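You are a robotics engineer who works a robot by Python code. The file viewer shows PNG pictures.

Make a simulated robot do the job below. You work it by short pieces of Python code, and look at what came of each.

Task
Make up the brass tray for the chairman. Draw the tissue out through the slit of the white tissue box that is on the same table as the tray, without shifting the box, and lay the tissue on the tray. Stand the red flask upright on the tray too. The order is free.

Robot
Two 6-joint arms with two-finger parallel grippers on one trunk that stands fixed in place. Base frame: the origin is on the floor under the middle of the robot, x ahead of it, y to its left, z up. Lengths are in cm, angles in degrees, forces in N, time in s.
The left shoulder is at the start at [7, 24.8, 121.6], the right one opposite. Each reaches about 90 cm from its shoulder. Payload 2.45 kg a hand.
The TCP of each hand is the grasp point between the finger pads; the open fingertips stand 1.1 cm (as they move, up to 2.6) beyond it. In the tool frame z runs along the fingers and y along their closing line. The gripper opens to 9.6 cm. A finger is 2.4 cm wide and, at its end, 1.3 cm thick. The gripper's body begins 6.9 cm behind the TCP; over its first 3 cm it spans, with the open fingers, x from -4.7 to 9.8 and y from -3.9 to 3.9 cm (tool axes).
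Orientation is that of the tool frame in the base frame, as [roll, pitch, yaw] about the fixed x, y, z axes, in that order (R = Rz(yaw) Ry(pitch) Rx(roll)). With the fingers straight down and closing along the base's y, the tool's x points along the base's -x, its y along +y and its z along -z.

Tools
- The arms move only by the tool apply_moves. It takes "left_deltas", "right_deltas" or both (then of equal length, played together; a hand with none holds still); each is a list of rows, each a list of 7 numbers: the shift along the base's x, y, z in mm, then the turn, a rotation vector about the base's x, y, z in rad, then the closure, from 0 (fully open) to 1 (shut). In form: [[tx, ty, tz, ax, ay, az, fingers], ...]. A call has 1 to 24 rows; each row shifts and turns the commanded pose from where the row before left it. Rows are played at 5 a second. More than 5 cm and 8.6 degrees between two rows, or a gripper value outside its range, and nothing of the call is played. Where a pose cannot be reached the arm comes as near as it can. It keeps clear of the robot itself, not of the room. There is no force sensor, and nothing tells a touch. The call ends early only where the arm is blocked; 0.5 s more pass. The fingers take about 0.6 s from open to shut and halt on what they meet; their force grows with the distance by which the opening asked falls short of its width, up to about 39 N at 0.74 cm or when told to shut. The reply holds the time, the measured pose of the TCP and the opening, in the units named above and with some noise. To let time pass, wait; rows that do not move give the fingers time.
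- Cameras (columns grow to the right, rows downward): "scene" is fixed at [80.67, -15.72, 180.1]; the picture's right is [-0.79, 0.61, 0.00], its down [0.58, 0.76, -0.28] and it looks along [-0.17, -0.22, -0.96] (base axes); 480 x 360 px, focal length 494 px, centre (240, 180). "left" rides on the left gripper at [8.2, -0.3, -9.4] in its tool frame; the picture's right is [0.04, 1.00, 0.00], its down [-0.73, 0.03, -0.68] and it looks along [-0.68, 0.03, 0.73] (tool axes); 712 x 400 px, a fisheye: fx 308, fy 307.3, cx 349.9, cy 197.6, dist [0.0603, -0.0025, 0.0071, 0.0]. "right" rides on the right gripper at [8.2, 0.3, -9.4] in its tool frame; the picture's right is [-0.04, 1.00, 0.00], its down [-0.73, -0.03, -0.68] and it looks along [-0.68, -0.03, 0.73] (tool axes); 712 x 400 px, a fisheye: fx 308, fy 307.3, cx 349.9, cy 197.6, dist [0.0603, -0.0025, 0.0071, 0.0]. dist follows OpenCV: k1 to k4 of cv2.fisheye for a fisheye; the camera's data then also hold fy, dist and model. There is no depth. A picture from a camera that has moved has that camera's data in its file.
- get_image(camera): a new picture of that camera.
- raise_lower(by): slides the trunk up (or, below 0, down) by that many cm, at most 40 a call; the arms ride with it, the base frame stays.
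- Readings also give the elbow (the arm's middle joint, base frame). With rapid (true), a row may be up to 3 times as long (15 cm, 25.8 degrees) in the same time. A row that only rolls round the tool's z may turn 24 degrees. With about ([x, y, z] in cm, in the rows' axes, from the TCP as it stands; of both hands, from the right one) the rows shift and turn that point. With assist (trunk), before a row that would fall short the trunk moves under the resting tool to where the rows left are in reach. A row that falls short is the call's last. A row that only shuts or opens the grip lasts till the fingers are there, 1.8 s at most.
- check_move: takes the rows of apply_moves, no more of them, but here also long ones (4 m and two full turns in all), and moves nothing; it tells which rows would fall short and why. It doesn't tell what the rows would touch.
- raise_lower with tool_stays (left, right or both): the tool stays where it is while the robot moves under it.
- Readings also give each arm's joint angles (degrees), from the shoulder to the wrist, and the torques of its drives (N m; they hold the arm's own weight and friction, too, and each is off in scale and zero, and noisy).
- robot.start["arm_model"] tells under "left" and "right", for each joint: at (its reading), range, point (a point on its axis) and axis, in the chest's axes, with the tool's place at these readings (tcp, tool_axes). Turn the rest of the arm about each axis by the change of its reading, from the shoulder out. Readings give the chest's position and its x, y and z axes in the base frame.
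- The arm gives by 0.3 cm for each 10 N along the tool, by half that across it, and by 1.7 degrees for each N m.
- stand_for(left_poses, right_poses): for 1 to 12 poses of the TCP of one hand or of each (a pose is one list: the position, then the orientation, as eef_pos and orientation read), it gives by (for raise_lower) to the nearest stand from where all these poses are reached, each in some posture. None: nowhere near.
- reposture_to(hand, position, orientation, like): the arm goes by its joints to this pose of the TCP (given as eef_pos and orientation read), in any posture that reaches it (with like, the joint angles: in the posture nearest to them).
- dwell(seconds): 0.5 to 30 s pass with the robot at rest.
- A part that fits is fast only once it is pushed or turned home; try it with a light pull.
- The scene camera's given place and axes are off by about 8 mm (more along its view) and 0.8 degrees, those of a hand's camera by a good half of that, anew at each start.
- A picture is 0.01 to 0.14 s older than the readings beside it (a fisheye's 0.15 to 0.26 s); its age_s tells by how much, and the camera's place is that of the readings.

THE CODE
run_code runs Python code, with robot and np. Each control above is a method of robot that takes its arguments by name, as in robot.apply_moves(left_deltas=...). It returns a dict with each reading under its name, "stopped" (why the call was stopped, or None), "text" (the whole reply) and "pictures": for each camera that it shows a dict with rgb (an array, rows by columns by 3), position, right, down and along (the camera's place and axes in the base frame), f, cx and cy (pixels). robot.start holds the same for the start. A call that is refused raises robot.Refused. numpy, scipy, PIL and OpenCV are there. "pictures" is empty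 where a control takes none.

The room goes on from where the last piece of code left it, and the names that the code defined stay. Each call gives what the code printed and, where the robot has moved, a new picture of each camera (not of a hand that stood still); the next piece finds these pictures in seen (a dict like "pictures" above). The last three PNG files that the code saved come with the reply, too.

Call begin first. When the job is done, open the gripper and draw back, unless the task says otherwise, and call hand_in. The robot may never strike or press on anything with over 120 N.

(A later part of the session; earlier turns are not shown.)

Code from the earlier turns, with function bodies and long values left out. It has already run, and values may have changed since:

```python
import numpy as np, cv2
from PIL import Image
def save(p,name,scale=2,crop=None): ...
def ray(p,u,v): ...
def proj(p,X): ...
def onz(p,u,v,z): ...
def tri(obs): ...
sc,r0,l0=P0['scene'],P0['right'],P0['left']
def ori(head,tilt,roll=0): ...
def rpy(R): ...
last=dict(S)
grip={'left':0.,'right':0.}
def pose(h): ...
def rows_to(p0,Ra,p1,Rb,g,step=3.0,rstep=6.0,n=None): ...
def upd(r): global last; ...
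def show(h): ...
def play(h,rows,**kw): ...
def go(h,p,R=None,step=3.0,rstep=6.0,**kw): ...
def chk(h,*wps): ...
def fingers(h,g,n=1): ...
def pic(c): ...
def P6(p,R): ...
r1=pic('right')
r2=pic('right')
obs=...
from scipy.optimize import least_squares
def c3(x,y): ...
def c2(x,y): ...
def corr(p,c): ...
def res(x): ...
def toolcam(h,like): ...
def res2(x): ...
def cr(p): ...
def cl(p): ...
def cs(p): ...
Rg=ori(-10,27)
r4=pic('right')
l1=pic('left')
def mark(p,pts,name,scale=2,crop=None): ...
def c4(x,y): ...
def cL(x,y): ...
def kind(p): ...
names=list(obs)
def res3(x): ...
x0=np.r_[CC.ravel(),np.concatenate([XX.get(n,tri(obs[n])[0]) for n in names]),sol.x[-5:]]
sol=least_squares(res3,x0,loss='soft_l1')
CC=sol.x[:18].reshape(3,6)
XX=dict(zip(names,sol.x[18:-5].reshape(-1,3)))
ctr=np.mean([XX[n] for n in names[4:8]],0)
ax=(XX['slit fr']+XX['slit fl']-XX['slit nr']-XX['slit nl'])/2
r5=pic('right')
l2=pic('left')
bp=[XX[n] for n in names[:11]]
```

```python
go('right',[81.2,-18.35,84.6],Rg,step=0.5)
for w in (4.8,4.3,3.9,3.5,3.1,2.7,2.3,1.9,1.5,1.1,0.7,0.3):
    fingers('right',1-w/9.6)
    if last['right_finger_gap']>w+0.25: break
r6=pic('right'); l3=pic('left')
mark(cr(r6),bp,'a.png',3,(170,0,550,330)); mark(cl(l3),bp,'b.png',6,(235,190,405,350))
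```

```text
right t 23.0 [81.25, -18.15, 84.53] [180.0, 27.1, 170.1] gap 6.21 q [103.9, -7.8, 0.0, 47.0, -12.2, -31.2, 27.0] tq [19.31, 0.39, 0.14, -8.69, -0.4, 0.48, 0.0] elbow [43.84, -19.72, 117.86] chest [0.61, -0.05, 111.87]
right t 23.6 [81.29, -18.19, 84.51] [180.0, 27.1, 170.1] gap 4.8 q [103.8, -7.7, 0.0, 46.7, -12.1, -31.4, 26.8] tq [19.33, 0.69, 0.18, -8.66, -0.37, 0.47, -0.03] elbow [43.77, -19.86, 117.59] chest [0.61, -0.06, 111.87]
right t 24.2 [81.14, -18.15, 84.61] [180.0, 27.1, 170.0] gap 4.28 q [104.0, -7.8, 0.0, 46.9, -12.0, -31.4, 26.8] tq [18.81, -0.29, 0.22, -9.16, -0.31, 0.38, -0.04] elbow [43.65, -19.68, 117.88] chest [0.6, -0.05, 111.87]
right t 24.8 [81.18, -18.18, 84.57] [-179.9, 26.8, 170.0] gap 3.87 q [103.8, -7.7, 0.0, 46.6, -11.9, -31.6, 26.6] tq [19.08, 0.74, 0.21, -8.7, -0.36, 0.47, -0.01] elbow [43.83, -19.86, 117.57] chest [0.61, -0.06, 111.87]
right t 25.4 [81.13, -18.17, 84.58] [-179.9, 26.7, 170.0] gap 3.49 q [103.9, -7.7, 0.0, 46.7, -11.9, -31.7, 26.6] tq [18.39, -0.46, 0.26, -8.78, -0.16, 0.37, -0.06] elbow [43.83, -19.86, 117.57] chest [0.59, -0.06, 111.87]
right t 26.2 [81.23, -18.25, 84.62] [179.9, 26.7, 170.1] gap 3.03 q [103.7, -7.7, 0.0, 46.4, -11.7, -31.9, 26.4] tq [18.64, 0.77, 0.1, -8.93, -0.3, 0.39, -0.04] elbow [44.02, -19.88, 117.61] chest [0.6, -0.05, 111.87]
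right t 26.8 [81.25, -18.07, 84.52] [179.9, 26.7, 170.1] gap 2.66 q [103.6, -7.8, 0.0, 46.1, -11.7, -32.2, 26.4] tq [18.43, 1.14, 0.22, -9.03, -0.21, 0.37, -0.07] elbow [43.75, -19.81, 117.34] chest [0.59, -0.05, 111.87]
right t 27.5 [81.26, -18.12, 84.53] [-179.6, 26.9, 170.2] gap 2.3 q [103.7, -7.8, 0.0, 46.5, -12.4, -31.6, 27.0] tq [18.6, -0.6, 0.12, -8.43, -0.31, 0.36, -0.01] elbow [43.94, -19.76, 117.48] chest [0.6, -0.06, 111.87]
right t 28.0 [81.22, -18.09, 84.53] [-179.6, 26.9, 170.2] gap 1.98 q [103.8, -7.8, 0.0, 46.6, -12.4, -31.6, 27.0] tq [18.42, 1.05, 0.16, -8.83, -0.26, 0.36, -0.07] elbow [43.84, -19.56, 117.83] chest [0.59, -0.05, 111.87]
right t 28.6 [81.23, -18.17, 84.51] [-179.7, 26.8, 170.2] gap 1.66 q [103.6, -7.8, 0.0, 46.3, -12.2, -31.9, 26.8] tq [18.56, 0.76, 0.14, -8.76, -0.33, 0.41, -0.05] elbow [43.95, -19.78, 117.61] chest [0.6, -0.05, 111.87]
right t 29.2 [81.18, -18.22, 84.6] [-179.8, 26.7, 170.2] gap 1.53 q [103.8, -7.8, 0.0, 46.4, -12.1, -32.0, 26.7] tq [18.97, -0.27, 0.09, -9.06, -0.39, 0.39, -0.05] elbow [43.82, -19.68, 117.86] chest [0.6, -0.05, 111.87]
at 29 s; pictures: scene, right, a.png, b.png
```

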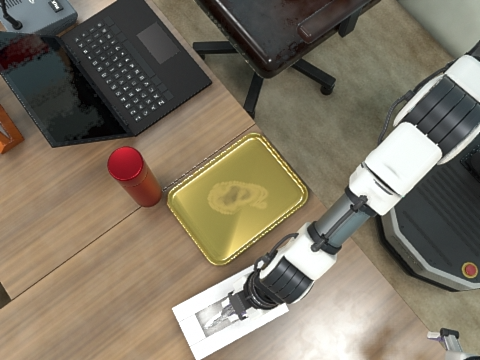

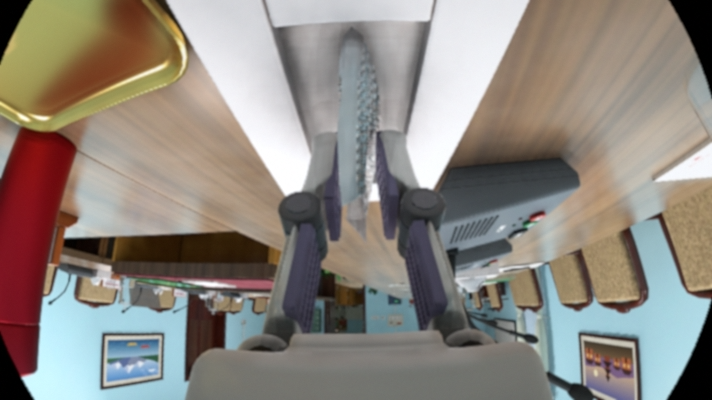

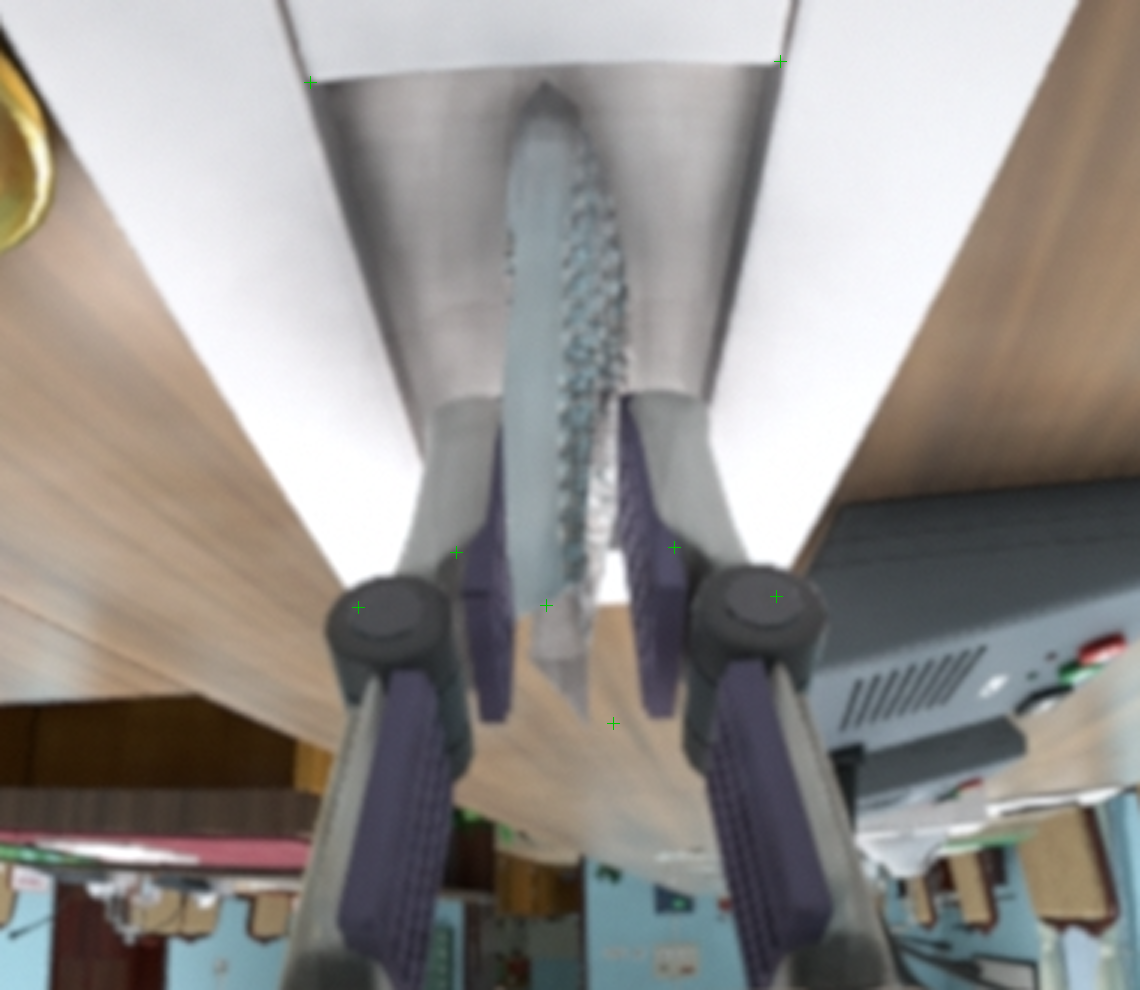

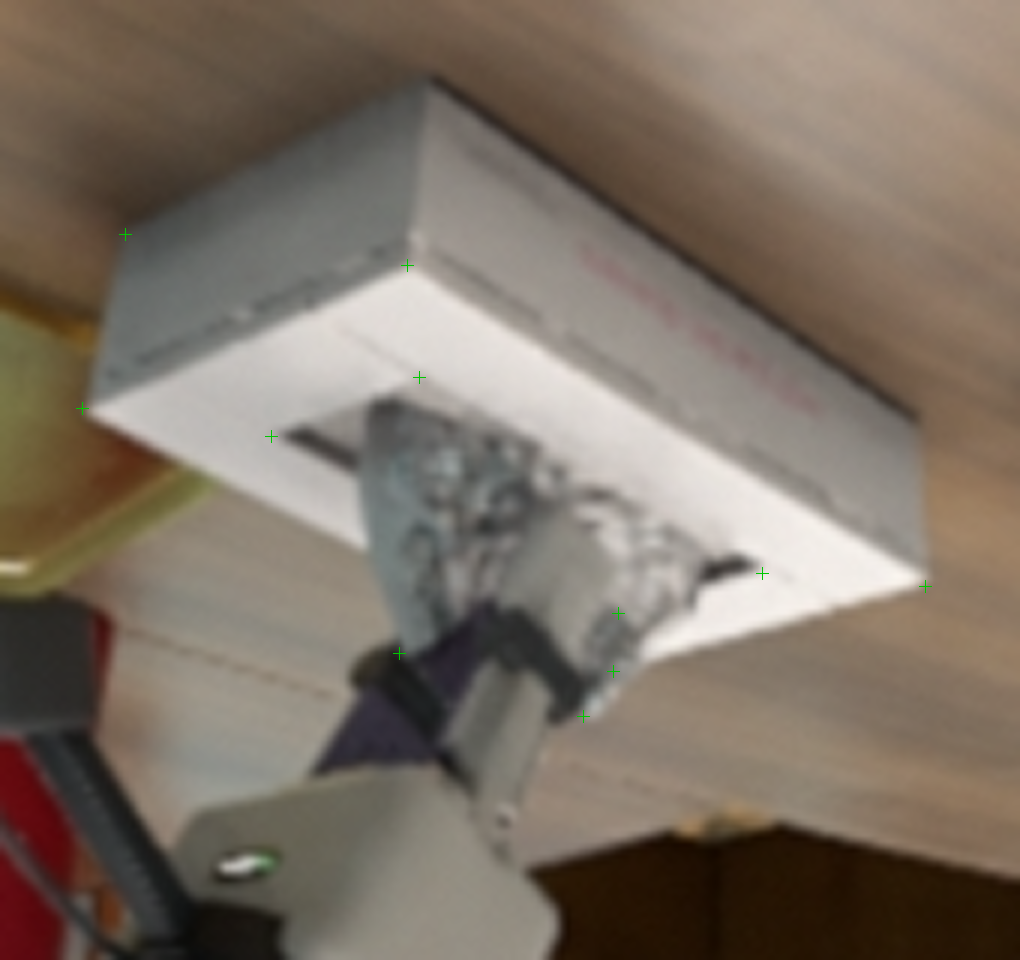

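```python
play('right',[[0,0,1.75,0,0,0,grip['right']]]*4)
r7=pic('right'); l4=pic('left')
mark(cr(r7),bp,'a.png',3,(170,0,550,330)); mark(cl(l4),bp,'b.png',6,(235,190,405,350))
def shift(a,b,box):
    f=lambda p:cv2.cvtColor(np.ascontiguousarray(p['rgb'][box[1]:box[3],box[0]:box[2]]),cv2.COLOR_RGB2GRAY).astype(np.float32)
    W=np.eye(2,3,dtype=np.float32)
    try:
        c,W=cv2.findTransformECC(f(a),f(b),W,cv2.MOTION_TRANSLATION,(3,100,1e-5),None,3); return W[:,2].round(2),round(c,3)
    except Exception as e: return 'fail'
def boxshift(l): print('box px shift',shift(l1,l,(285,195,335,240)),shift(l1,l,(365,245,400,292)),shift(l1,l,(243,220,275,265)),'ref',shift(l1,l,(410,245,460,310)))
boxshift(l3);boxshift(l4)
```

```text
right t 30.3 [81.22, -18.32, 85.16] [-179.8, 26.7, 170.2] gap 1.53 q [104.5, -7.8, 0.0, 46.8, -11.8, -32.2, 26.5] tq [19.1, 0.57, 0.13, -9.1, -0.23, 0.37, -0.08] elbow [43.91, -19.99, 118.22] chest [0.6, -0.05, 111.87]
box px shift (array([ 0.19, -0.2 ], dtype=float32), 0.989) (array([ 0.18, -0.21], dtype=float32), 0.994) (array([ 0.13, -0.29], dtype=float32), 0.989) ref (array([ 0.15, -0.16], dtype=float32), 0.996)
box px shift (array([ 0.23, -0.19], dtype=float32), 0.988) (array([ 0.18, -0.14], dtype=float32), 0.994) (array([ 0.21, -0.21], dtype=float32), 0.988) ref (array([ 0.09, -0.16], dtype=float32), 0.997)
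at 30 s; pictures: scene, right, a.png, b.png
```

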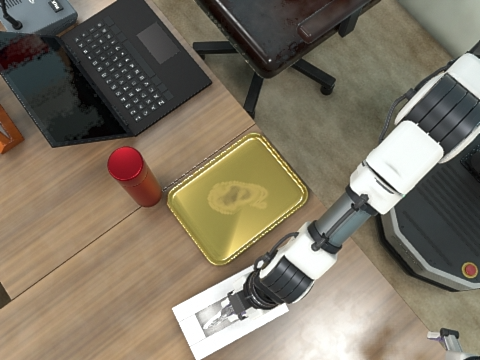

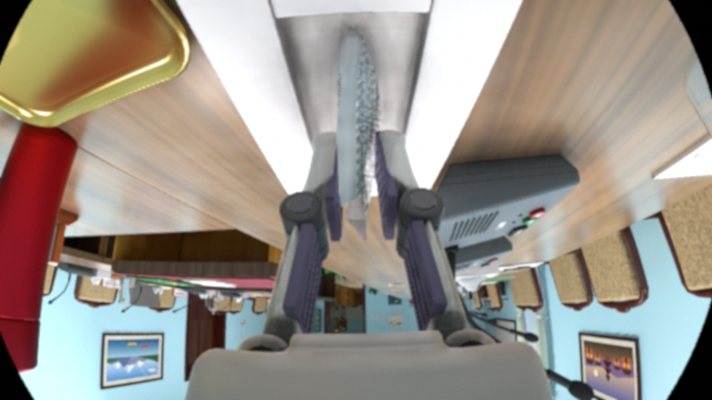

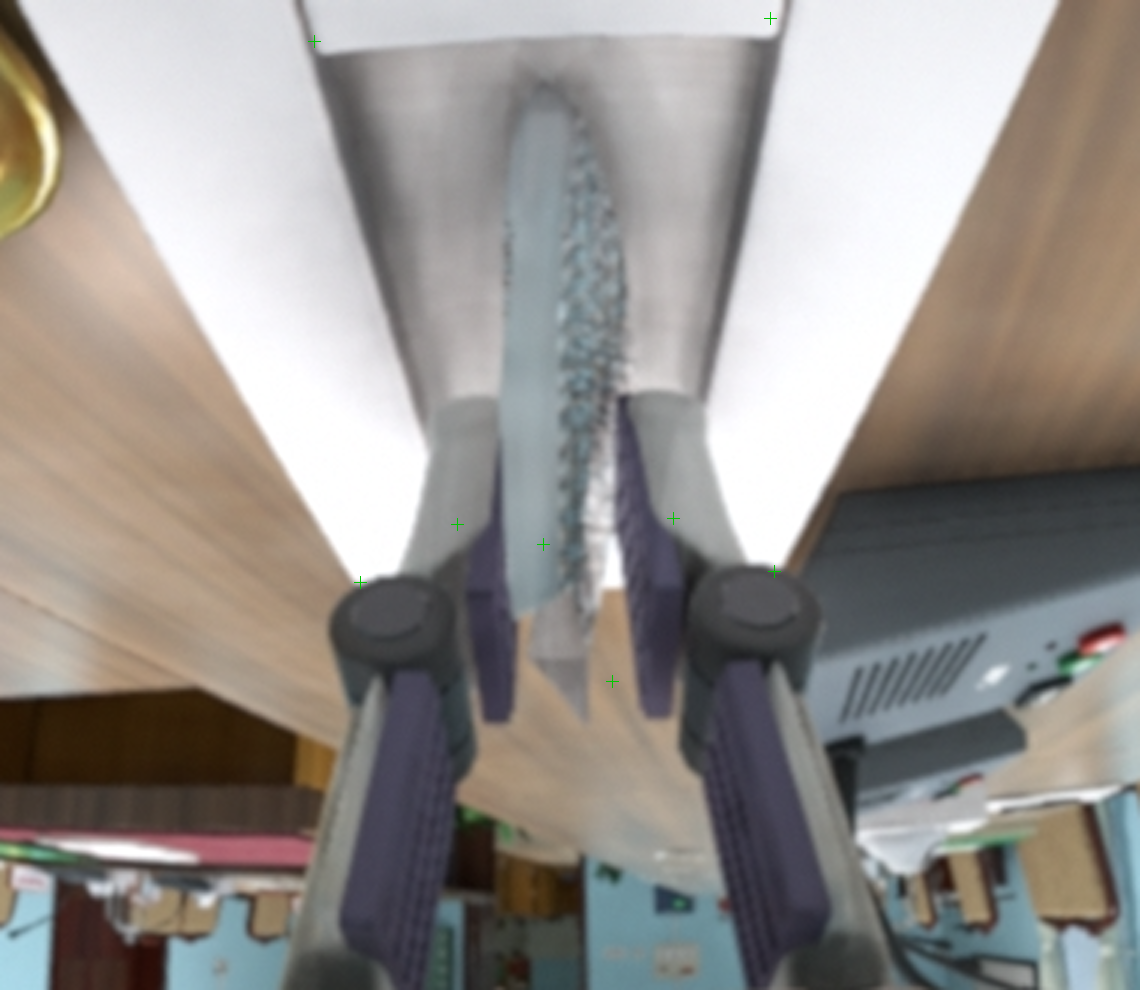

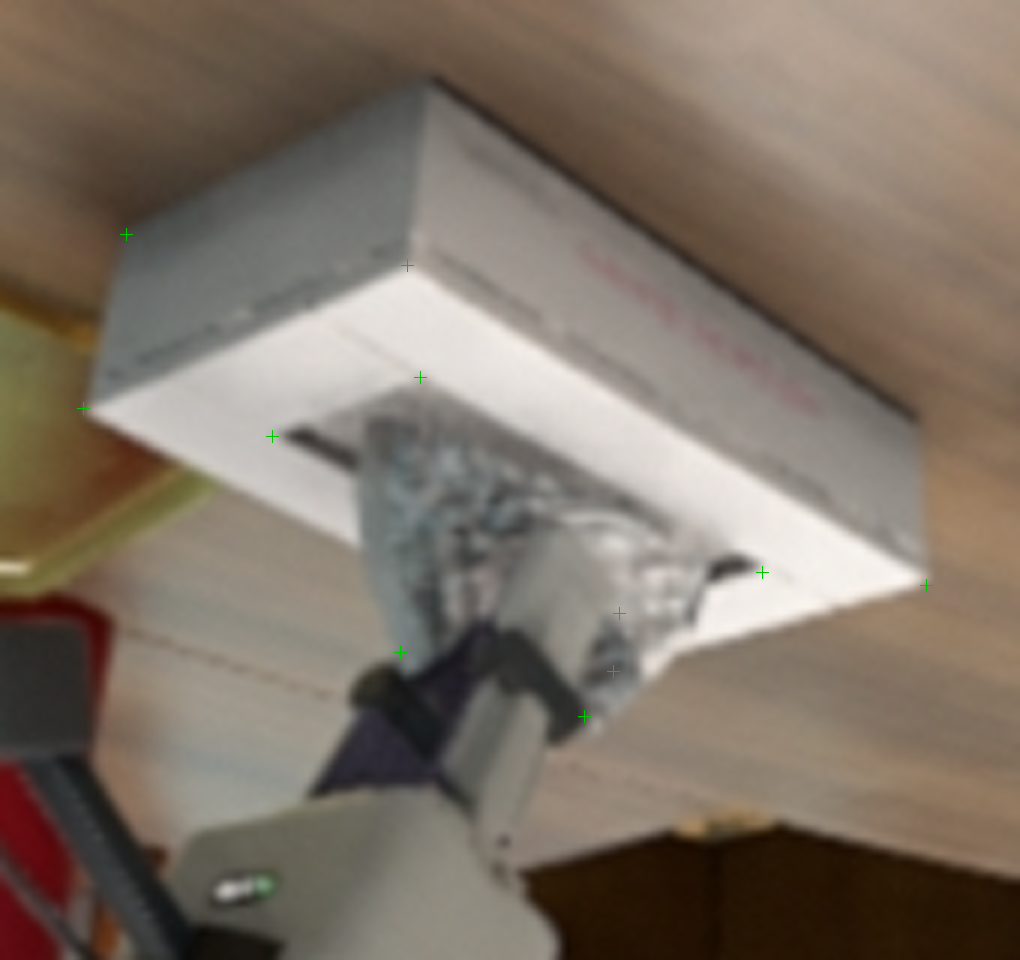

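```python
for i in range(5):
    play('right',[[0,0,2,0,0,0,grip['right']]]*4)
    l=pic('left'); boxshift(l)
    s=shift(l1,l,(285,195,335,240))
    if s=='fail' or np.linalg.norm(s[0])>1.0: print('box moved?'); break
r7=pic('right'); l4=l
save(r7,'a.png',3,(170,0,550,330)); mark(cl(l4),bp,'b.png',6,(235,190,405,370))
```

```text
right t 31.5 [81.23, -18.33, 85.94] [-179.8, 26.7, 170.2] gap 1.53 q [105.4, -7.7, 0.0, 47.1, -11.4, -32.8, 26.1] tq [18.47, 0.92, 0.2, -9.32, -0.28, 0.37, -0.05] elbow [43.96, -19.96, 118.43] chest [0.6, -0.05, 111.87]
box px shift (array([ 0.26, -0.17], dtype=float32), 0.986) (array([ 0.17, -0.17], dtype=float32), 0.994) (array([ 0.31, -0.31], dtype=float32), 0.977) ref (array([ 0.14, -0.21], dtype=float32), 0.995)
right t 32.7 [81.3, -18.32, 86.85] [-179.8, 26.7, 170.2] gap 1.53 q [106.5, -7.8, 0.0, 48.1, -11.1, -32.9, 25.9] tq [18.92, 0.08, 0.12, -9.04, -0.29, 0.38, -0.05] elbow [43.62, -19.3, 119.13] chest [0.61, -0.06, 111.87]
box px shift (array([ 0.27, -0.18], dtype=float32), 0.986) (array([ 0.21, -0.13], dtype=float32), 0.994) (array([ 0.38, -0.28], dtype=float32), 0.975) ref (array([ 0.12, -0.15], dtype=float32), 0.996)
right t 33.9 [81.12, -18.21, 87.67] [-179.8, 26.7, 170.2] gap 1.53 q [107.4, -7.8, 0.0, 48.5, -10.8, -33.3, 25.6] tq [19.01, -0.08, 0.12, -8.77, -0.33, 0.45, -0.03] elbow [43.5, -19.7, 119.69] chest [0.61, -0.06, 111.87]
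box px shift (array([ 0.25, -0.2 ], dtype=float32), 0.988) (array([ 0.18, -0.2 ], dtype=float32), 0.993) (array([ 0.18, -0.3 ], dtype=float32), 0.988) ref (array([ 0.15, -0.25], dtype=float32), 0.995)
right t 35.1 [81.27, -18.17, 88.55] [-179.8, 26.7, 170.2] gap 1.53 q [108.1, -7.8, 0.0, 48.4, -10.4, -34.1, 25.2] tq [18.8, 0.18, 0.1, -9.35, -0.25, 0.38, -0.07] elbow [43.37, -19.56, 120.24] chest [0.6, -0.05, 111.87]
box px shift (array([ 0.2 , -0.16], dtype=float32), 0.989) (array([ 0.19, -0.16], dtype=float32), 0.995) (array([ 0.22, -0.26], dtype=float32), 0.984) ref (array([ 0.12, -0.17], dtype=float32), 0.997)
right t 36.6 [81.2, -18.21, 89.27] [-179.8, 26.7, 170.2] gap 1.53 q [108.9, -7.8, 0.0, 48.8, -10.1, -34.6, 24.9] tq [19.06, 1.28, 0.19, -8.85, -0.3, 0.47, -0.04] elbow [43.24, -19.74, 120.88] chest [0.6, -0.05, 111.87]
box px shift (array([ 0.22, -0.19], dtype=float32), 0.987) (array([ 0.16, -0.21], dtype=float32), 0.994) (array([ 0.35, -0.34], dtype=float32), 0.974) ref (array([ 0.1 , -0.17], dtype=float32), 0.996)
at 37 s; pictures: scene, right, a.png, b.png
```

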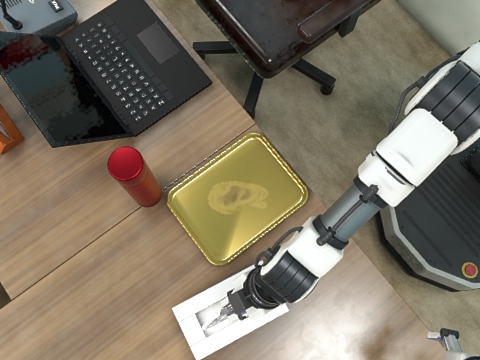

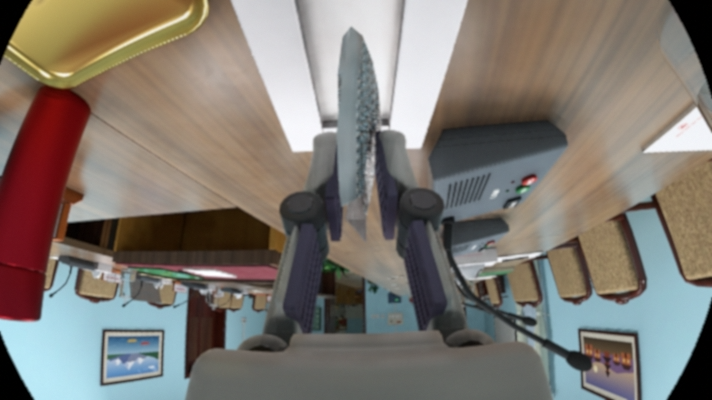

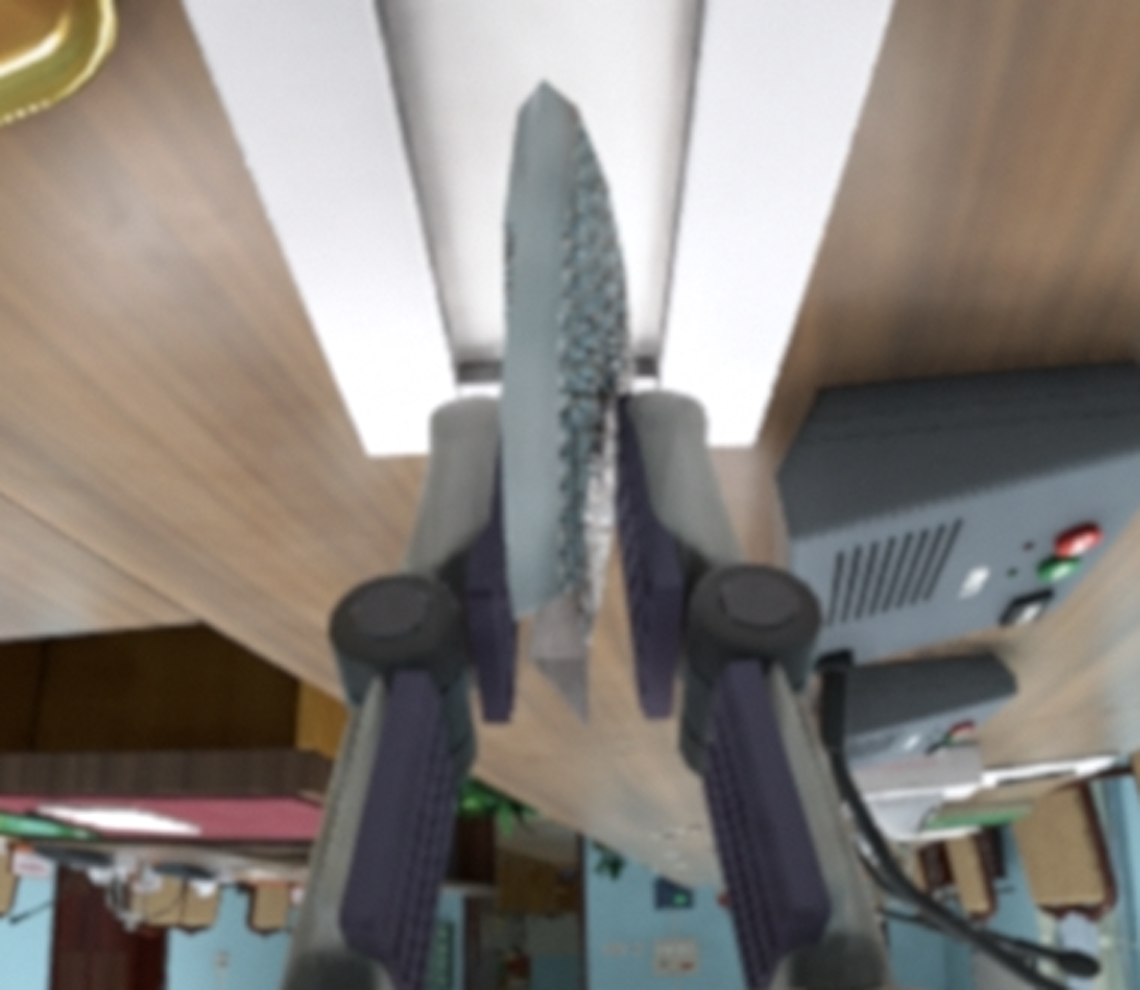

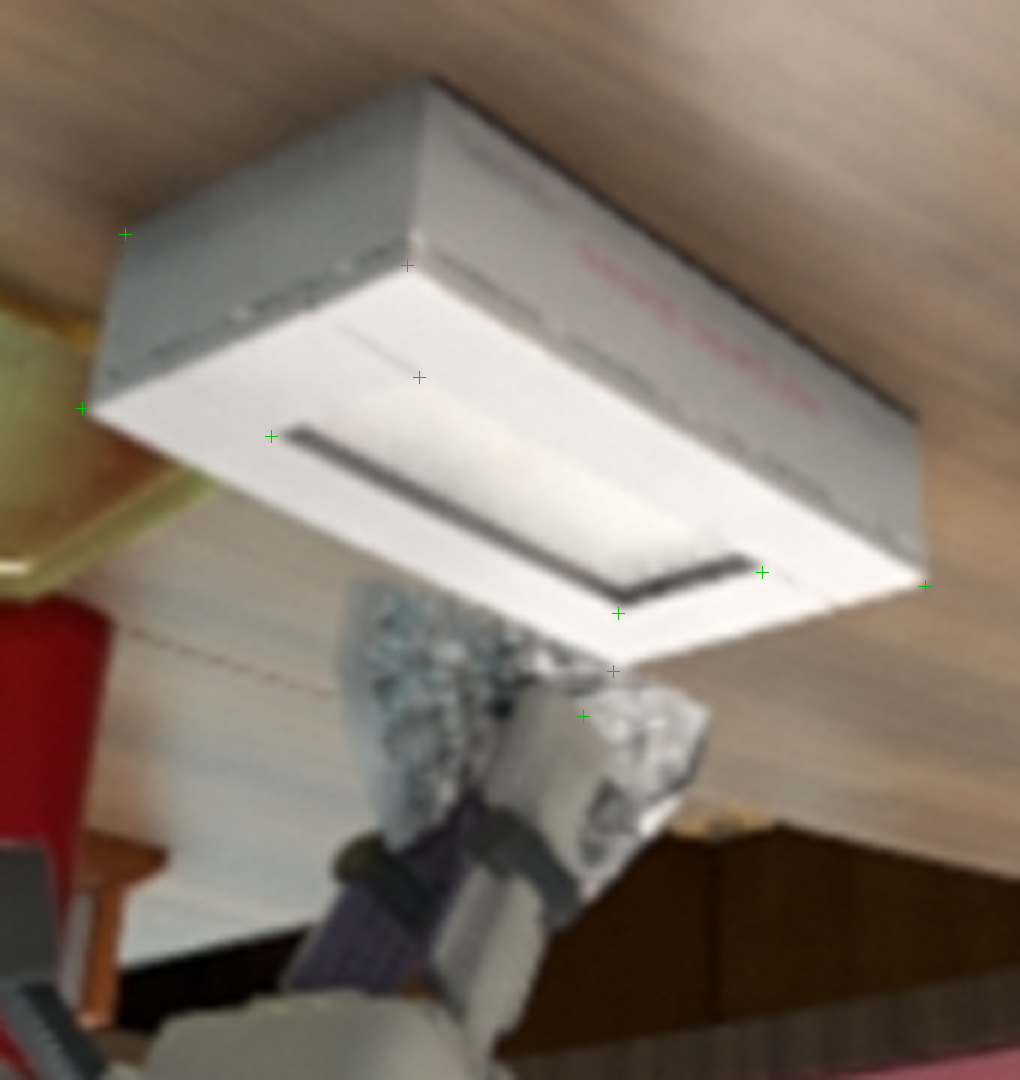

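```python
play('right',[[0,0,10,0,0,0,grip['right']]]*3)
# rectified top views of the tray at several heights
def topview(p,z,x0=48,x1=90,y0=-55,y1=-20,s=20):
    xs=np.arange(x1,x0,-1/s); ys=np.arange(y1,y0,-1/s)
    Y,X=np.meshgrid(ys,xs); D=np.stack([X,Y,np.full_like(X,z)],-1)-p['position']
    x,y,zz=D@p['right'],D@p['down'],D@p['along']
    if p.get('model')=='fisheye':
        r=np.hypot(x,y); t=np.arctan2(r,zz); k=p['dist']; td=t*(1+k[0]*t**2+k[1]*t**4+k[2]*t**6)
        u=p['cx']+p['f']*td*x/r; v=p['cy']+p['fy']*td*y/r
    else: u=p['cx']+p['f']*x/zz; v=p['cy']+p['f']*y/zz
    im=cv2.remap(np.ascontiguousarray(p['rgb']),u.astype(np.float32),v.astype(np.float32),cv2.INTER_CUBIC)
    for gx in range(int(np.ceil(x0/5)*5),x1,5):
        cv2.line(im,(0,int((x1-gx)*s)),(im.shape[1],int((x1-gx)*s)),(0,0,255),1); cv2.putText(im,str(gx),(2,int((x1-gx)*s)-2),0,.45,(0,0,255),1)
    for gy in range(int(np.ceil(y0/5)*5),y1,5):
        cv2.line(im,(int((y1-gy)*s),0),(int((y1-gy)*s),im.shape[0]),(0,0,255),1); cv2.putText(im,str(gy),(int((y1-gy)*s)+2,12),0,.45,(0,0,255),1)
    return im
Image.fromarray(np.hstack([topview(cs(sc),77.3),topview(cr(r1),77.3)])).save('a.png')
Image.fromarray(np.hstack([topview(cr(r2),77.3),topview(cr(r0),77.3)])).save('b.png')
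chk('right',([68,-27,92],ori(0,27)),([62,-36,90],ori(45,27)),([61,-37.5,88],ori(90,27)),([61,-37.5,80.3],ori(90,27)))
```

```text
right t 37.6 [81.24, -18.27, 92.26] [-179.8, 26.7, 170.2] gap 1.53 q [111.9, -7.8, 0.0, 49.4, -8.9, -36.8, 23.8] tq [18.3, 1.42, 0.07, -9.38, -0.3, 0.39, -0.07] elbow [42.86, -20.01, 122.88] chest [0.58, -0.06, 111.87]
every row is in reach
at 38 s; pictures: scene, right, a.png, b.png
```

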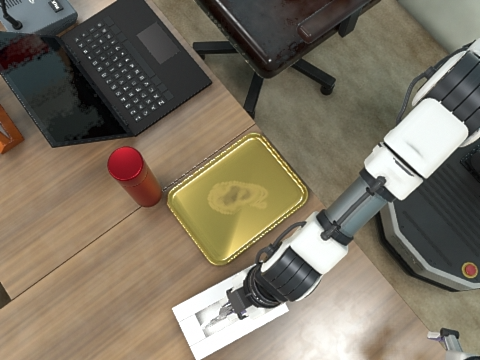

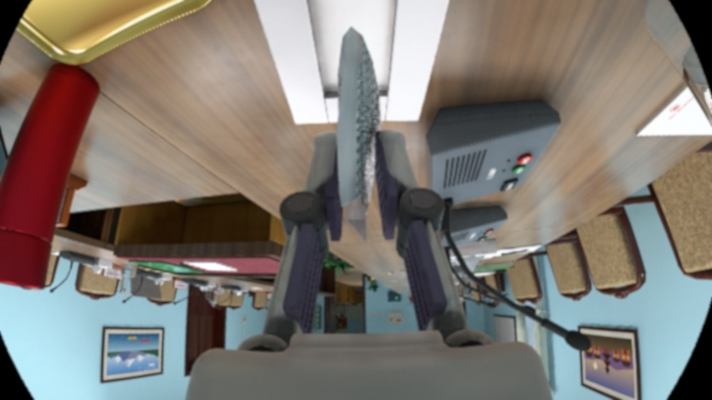

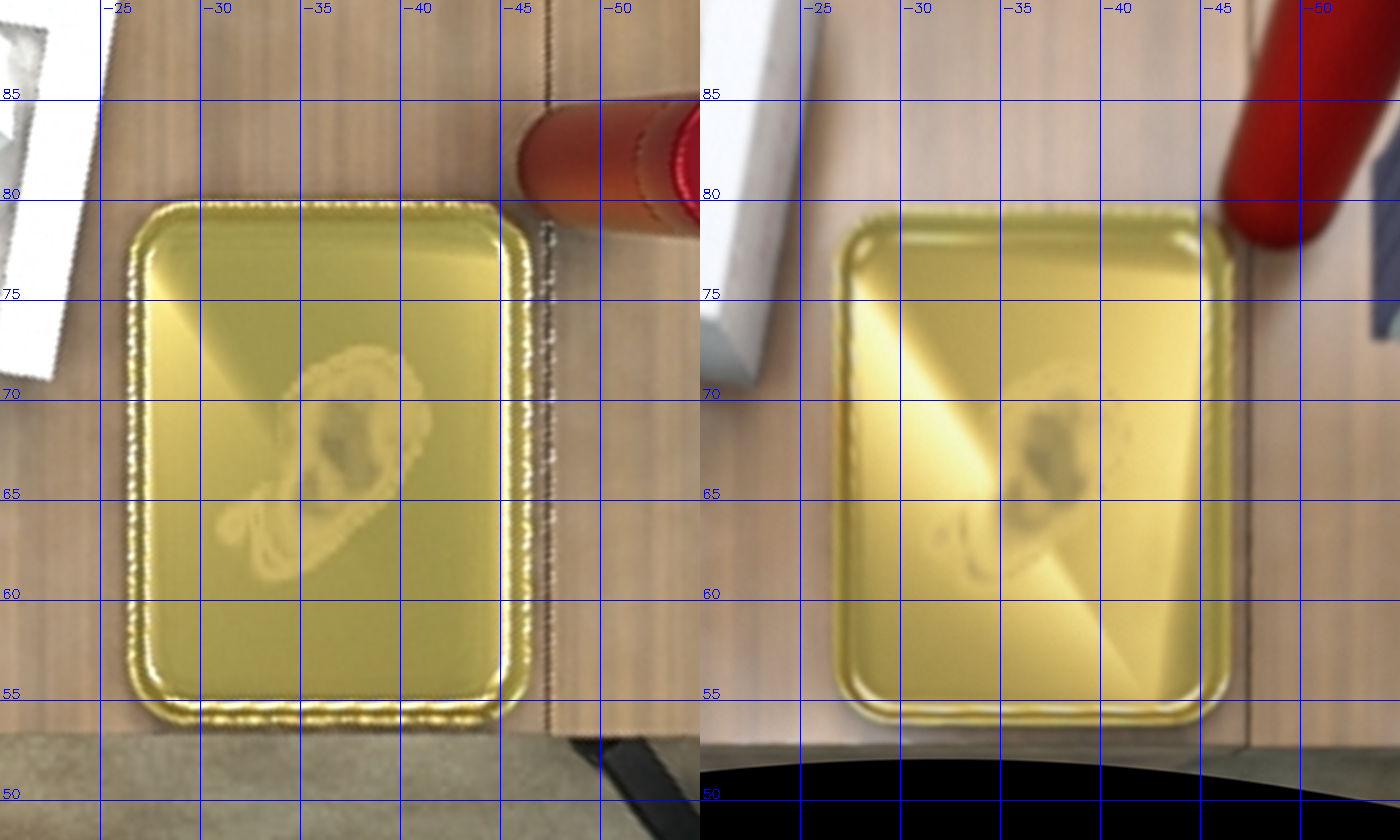

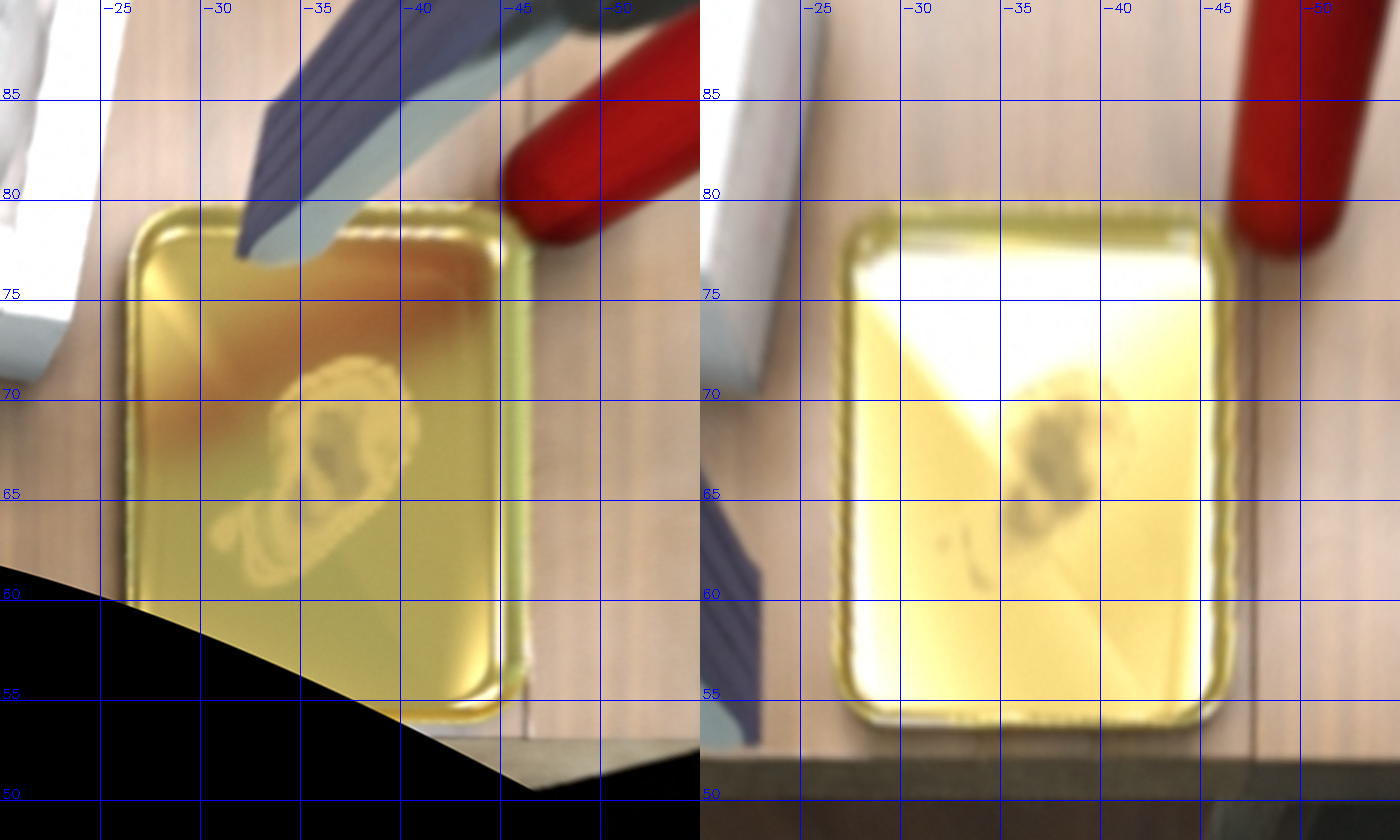

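```python
print('tissue near tip',tri([(cr(r7),170+545/3,80/3),(cl(l4),235+357/6,190+575/6)]),'tcp z was 89.27')
go('right',[68,-27,92],ori(0,27),step=2.5)
go('right',[62.5,-36,89],ori(45,27),step=2.5)
go('right',[61.7,-37.5,87],ori(90,27),step=2.5)
go('right',[61.7,-37.5,83.3],ori(90,27),step=1.0)
r8=pic('right'); l5=pic('left'); s8=pic('scene')
save(r8,'a.png',2); save(l5,'b.png',5,(140,190,320,350)); save(s8,'c.png',4,(140,90,360,290))
```

```text
tissue near tip (array([ 76.83, -17.5 ,  84.96]), [0.03, 0.03]) tcp z was 89.27
right t 39.4 [67.91, -27.15, 92.03] [-180.0, 27.0, -179.8] gap 1.53 q [130.9, 3.4, 0.0, 95.1, -5.2, -8.5, 1.7] tq [15.06, -2.2, 0.19, -7.34, -0.15, 0.43, -0.06] elbow [37.29, -27.05, 134.11] chest [0.51, -0.04, 111.73]
right t 42.0 [62.56, -36.01, 88.81] [179.8, 27.1, -135.4] gap 1.53 q [130.1, 27.4, 0.0, 93.7, 20.0, -23.7, -85.7] tq [14.14, -7.88, 0.25, -6.08, 0.29, 0.08, -0.06] elbow [34.66, -42.2, 130.97] chest [0.49, -0.2, 111.68]
right t 44.0 [61.71, -37.46, 87.15] [180.0, 27.3, -90.0] gap 1.53 q [119.8, 26.4, 0.0, 73.8, 15.2, -54.7, -122.3] tq [15.71, -6.39, 0.28, -6.64, 0.3, -0.15, 0.0] elbow [37.55, -41.6, 125.63] chest [0.54, -0.19, 111.68]
right t 45.2 [61.79, -37.43, 83.2] [-179.7, 27.1, -89.8] gap 1.53 q [114.9, 25.9, 0.0, 72.2, 18.1, -52.4, -125.6] tq [16.05, -5.69, 0.16, -6.47, 0.47, -0.19, -0.07] elbow [39.05, -41.16, 123.28] chest [0.6, -0.28, 111.66]
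at 45 s; pictures: scene, right, a.png, b.png, c.png
```

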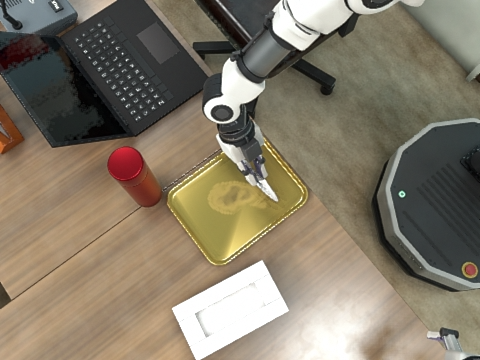

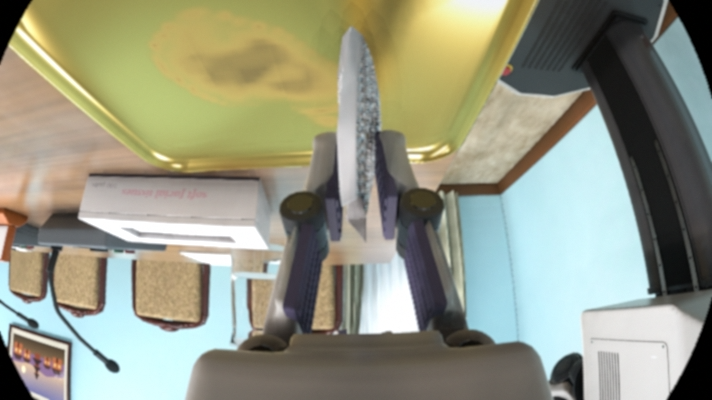

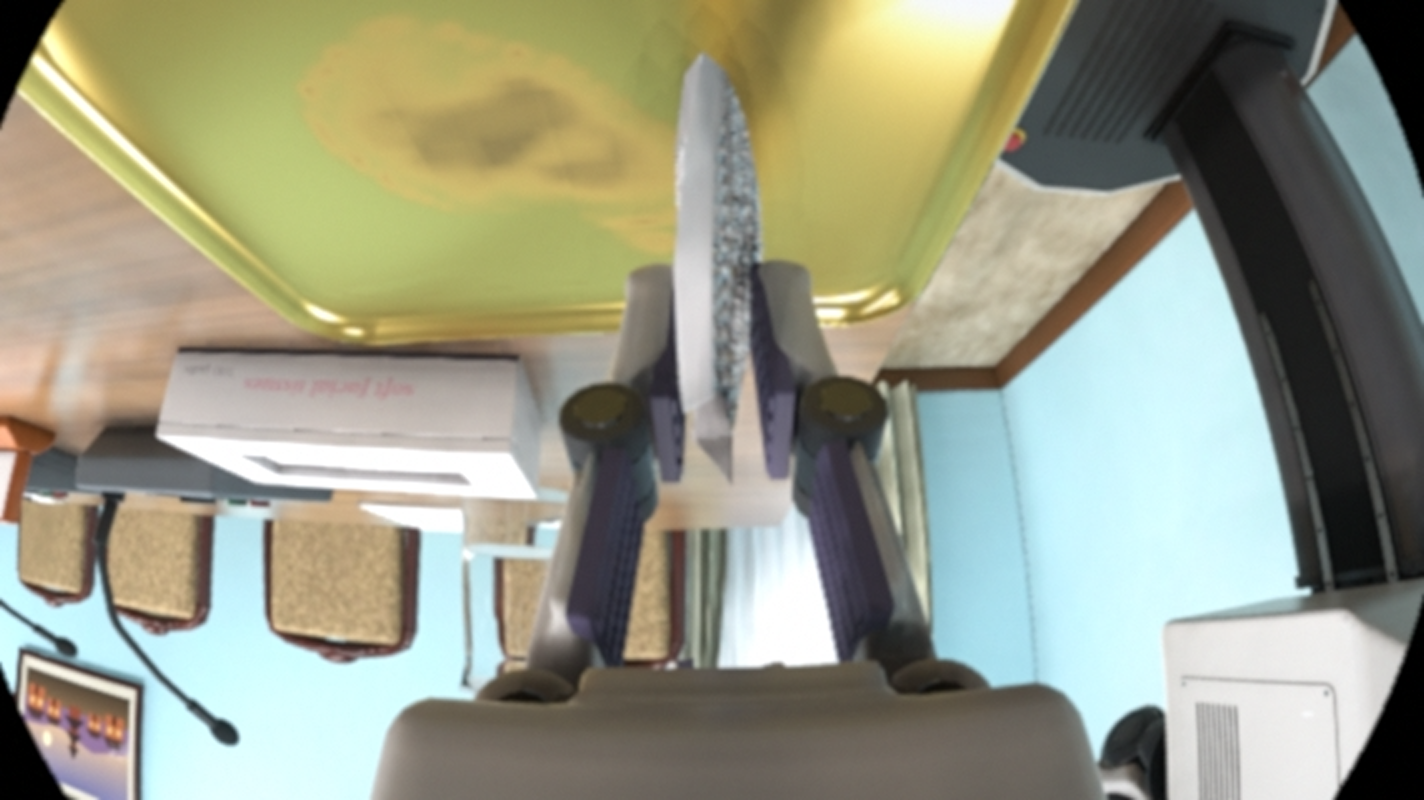

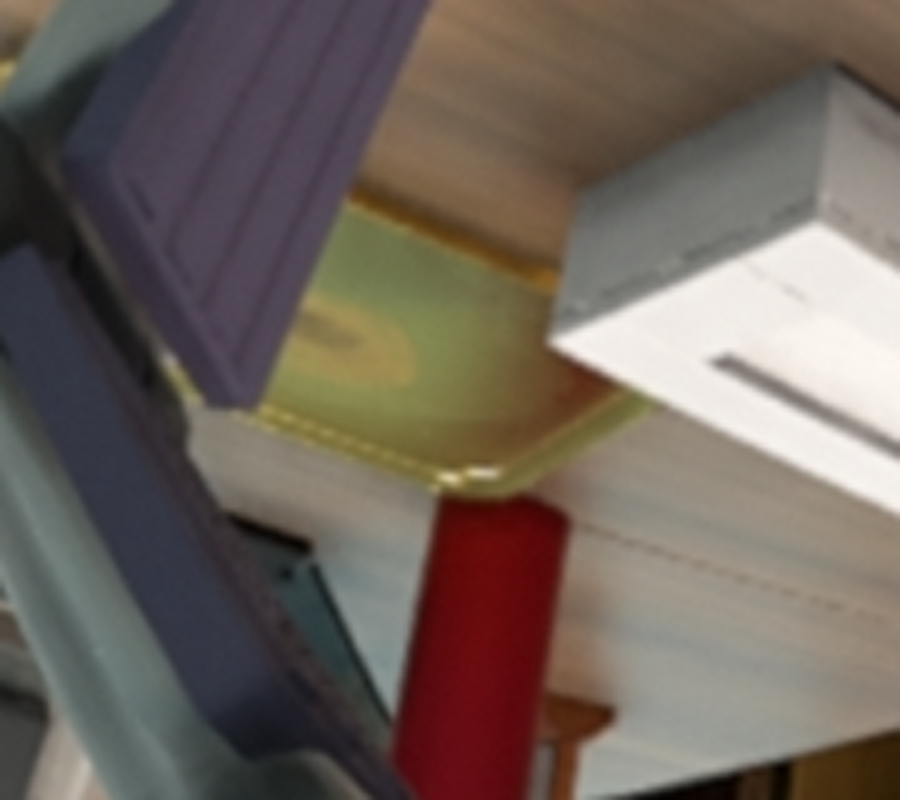

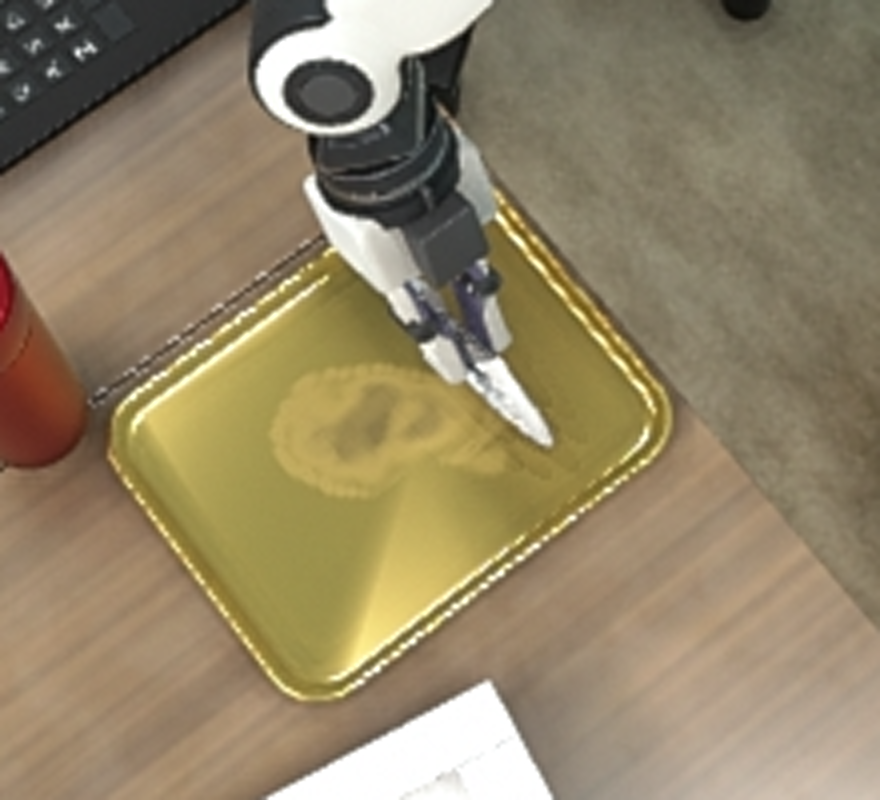

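```python
chk('left',([60,13,90],ori(-80,8)))
go('left',[60,13,90],ori(-80,8))
Rt=ori(90,27)
go('right',[61.7,-37.5,81.2],Rt,step=0.6)
r9=pic('right'); l6=pic('left')
u,v=proj(cl(l6),[63,-36.5,79]).astype(int); cb=(u-70,v-50,u+70,v+50); print(cb)
mark(cl(l6),[[61.7,-30.8,76.3],[61.7,-42,76.3]],'a.png',8,cb); mark(cr(r9),[[61.7,-41.9,76.3]],'b.png',4,(230,0,480,200))
print(shift(r8,r9,(342,35,375,125)))
```

```text
every row is in reach
left t 46.9 [59.81, 12.89, 90.06] [-179.6, 8.1, 99.8] gap 9.61 q [130.2, -12.8, 0.0, 91.3, 26.3, -38.5, -91.0] tq [23.33, 3.6, 0.24, -4.37, 0.26, 0.28, 0.03] elbow [36.91, 16.65, 133.22] chest [0.58, -0.24, 111.66]
right t 48.2 [61.53, -37.55, 81.14] [-179.8, 26.9, -89.8] gap 1.53 q [112.4, 25.8, 0.0, 71.3, 19.7, -51.4, -127.4] tq [16.29, -4.82, 0.07, -6.33, 0.4, -0.16, -0.08] elbow [39.5, -40.92, 121.86] chest [0.58, -0.25, 111.66]
(np.int64(244), np.int64(261), np.int64(384), np.int64(361))
(array([-0.58,  0.63], dtype=float32), 0.881)
at 48 s; pictures: scene, right, left, a.png, b.png
```

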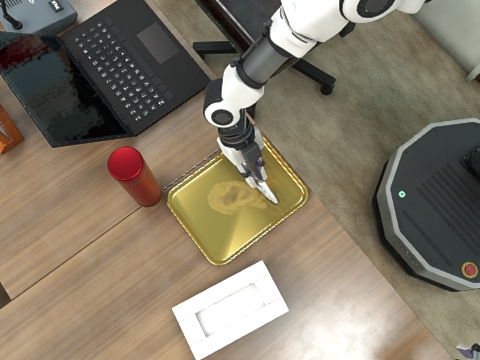

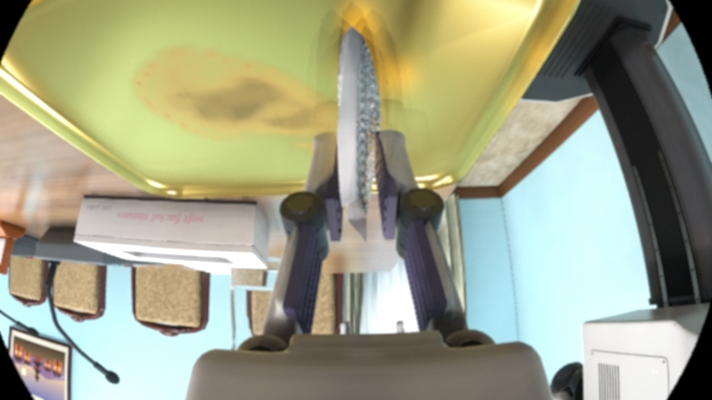

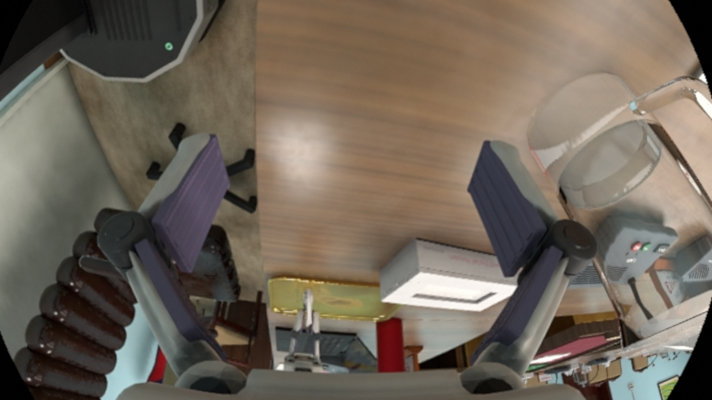

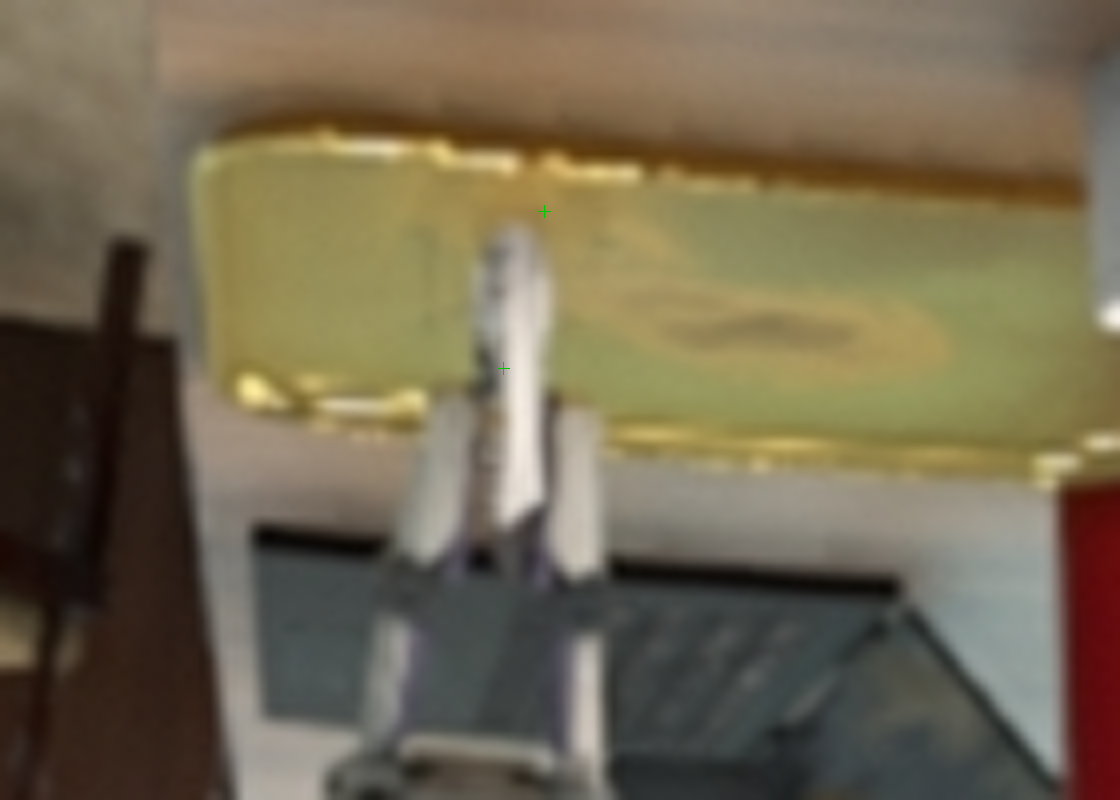

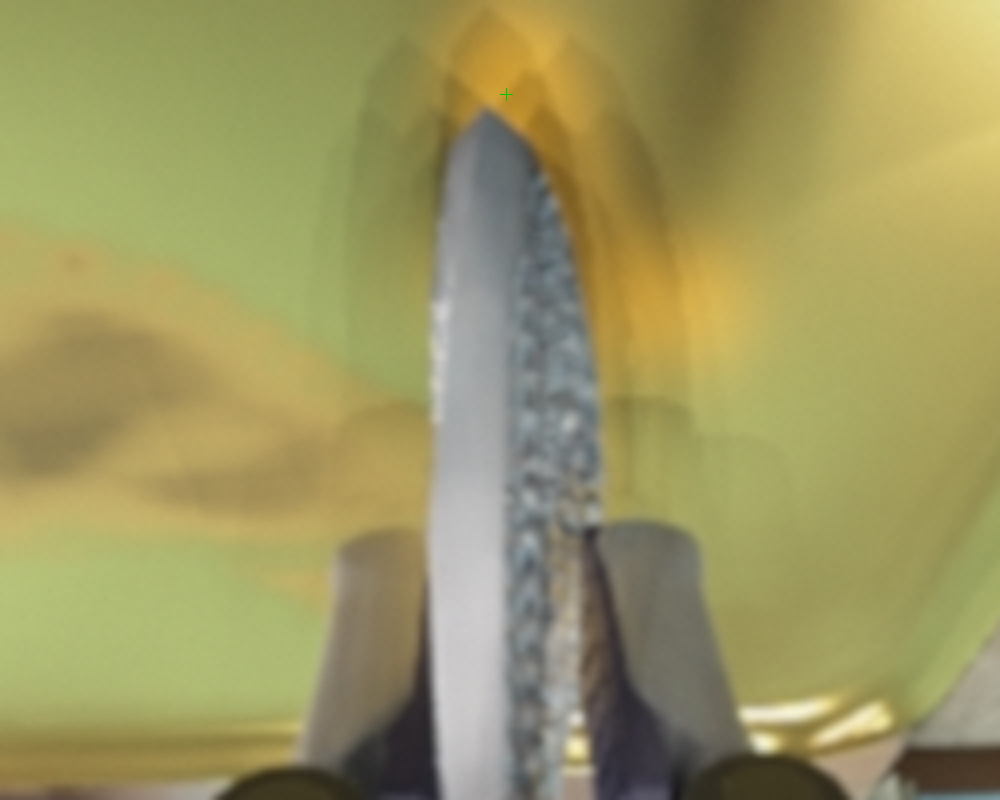

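```python
play('right',[[0,0,-2,0,0,0,grip['right']]]*3)
r10=pic('right')
save(r10,'b.png',4,(230,0,480,200))
```

```text
right t 49.2 [61.63, -37.58, 80.55] [-179.9, 26.9, -89.8] gap 1.53 q [111.4, 25.7, 0.0, 70.5, 20.2, -51.5, -127.8] tq [16.13, -5.41, 0.1, -6.23, 0.49, -0.2, -0.07] elbow [39.35, -40.72, 121.16] chest [0.57, -0.25, 111.66]
at 49 s; pictures: scene, right, b.png
```

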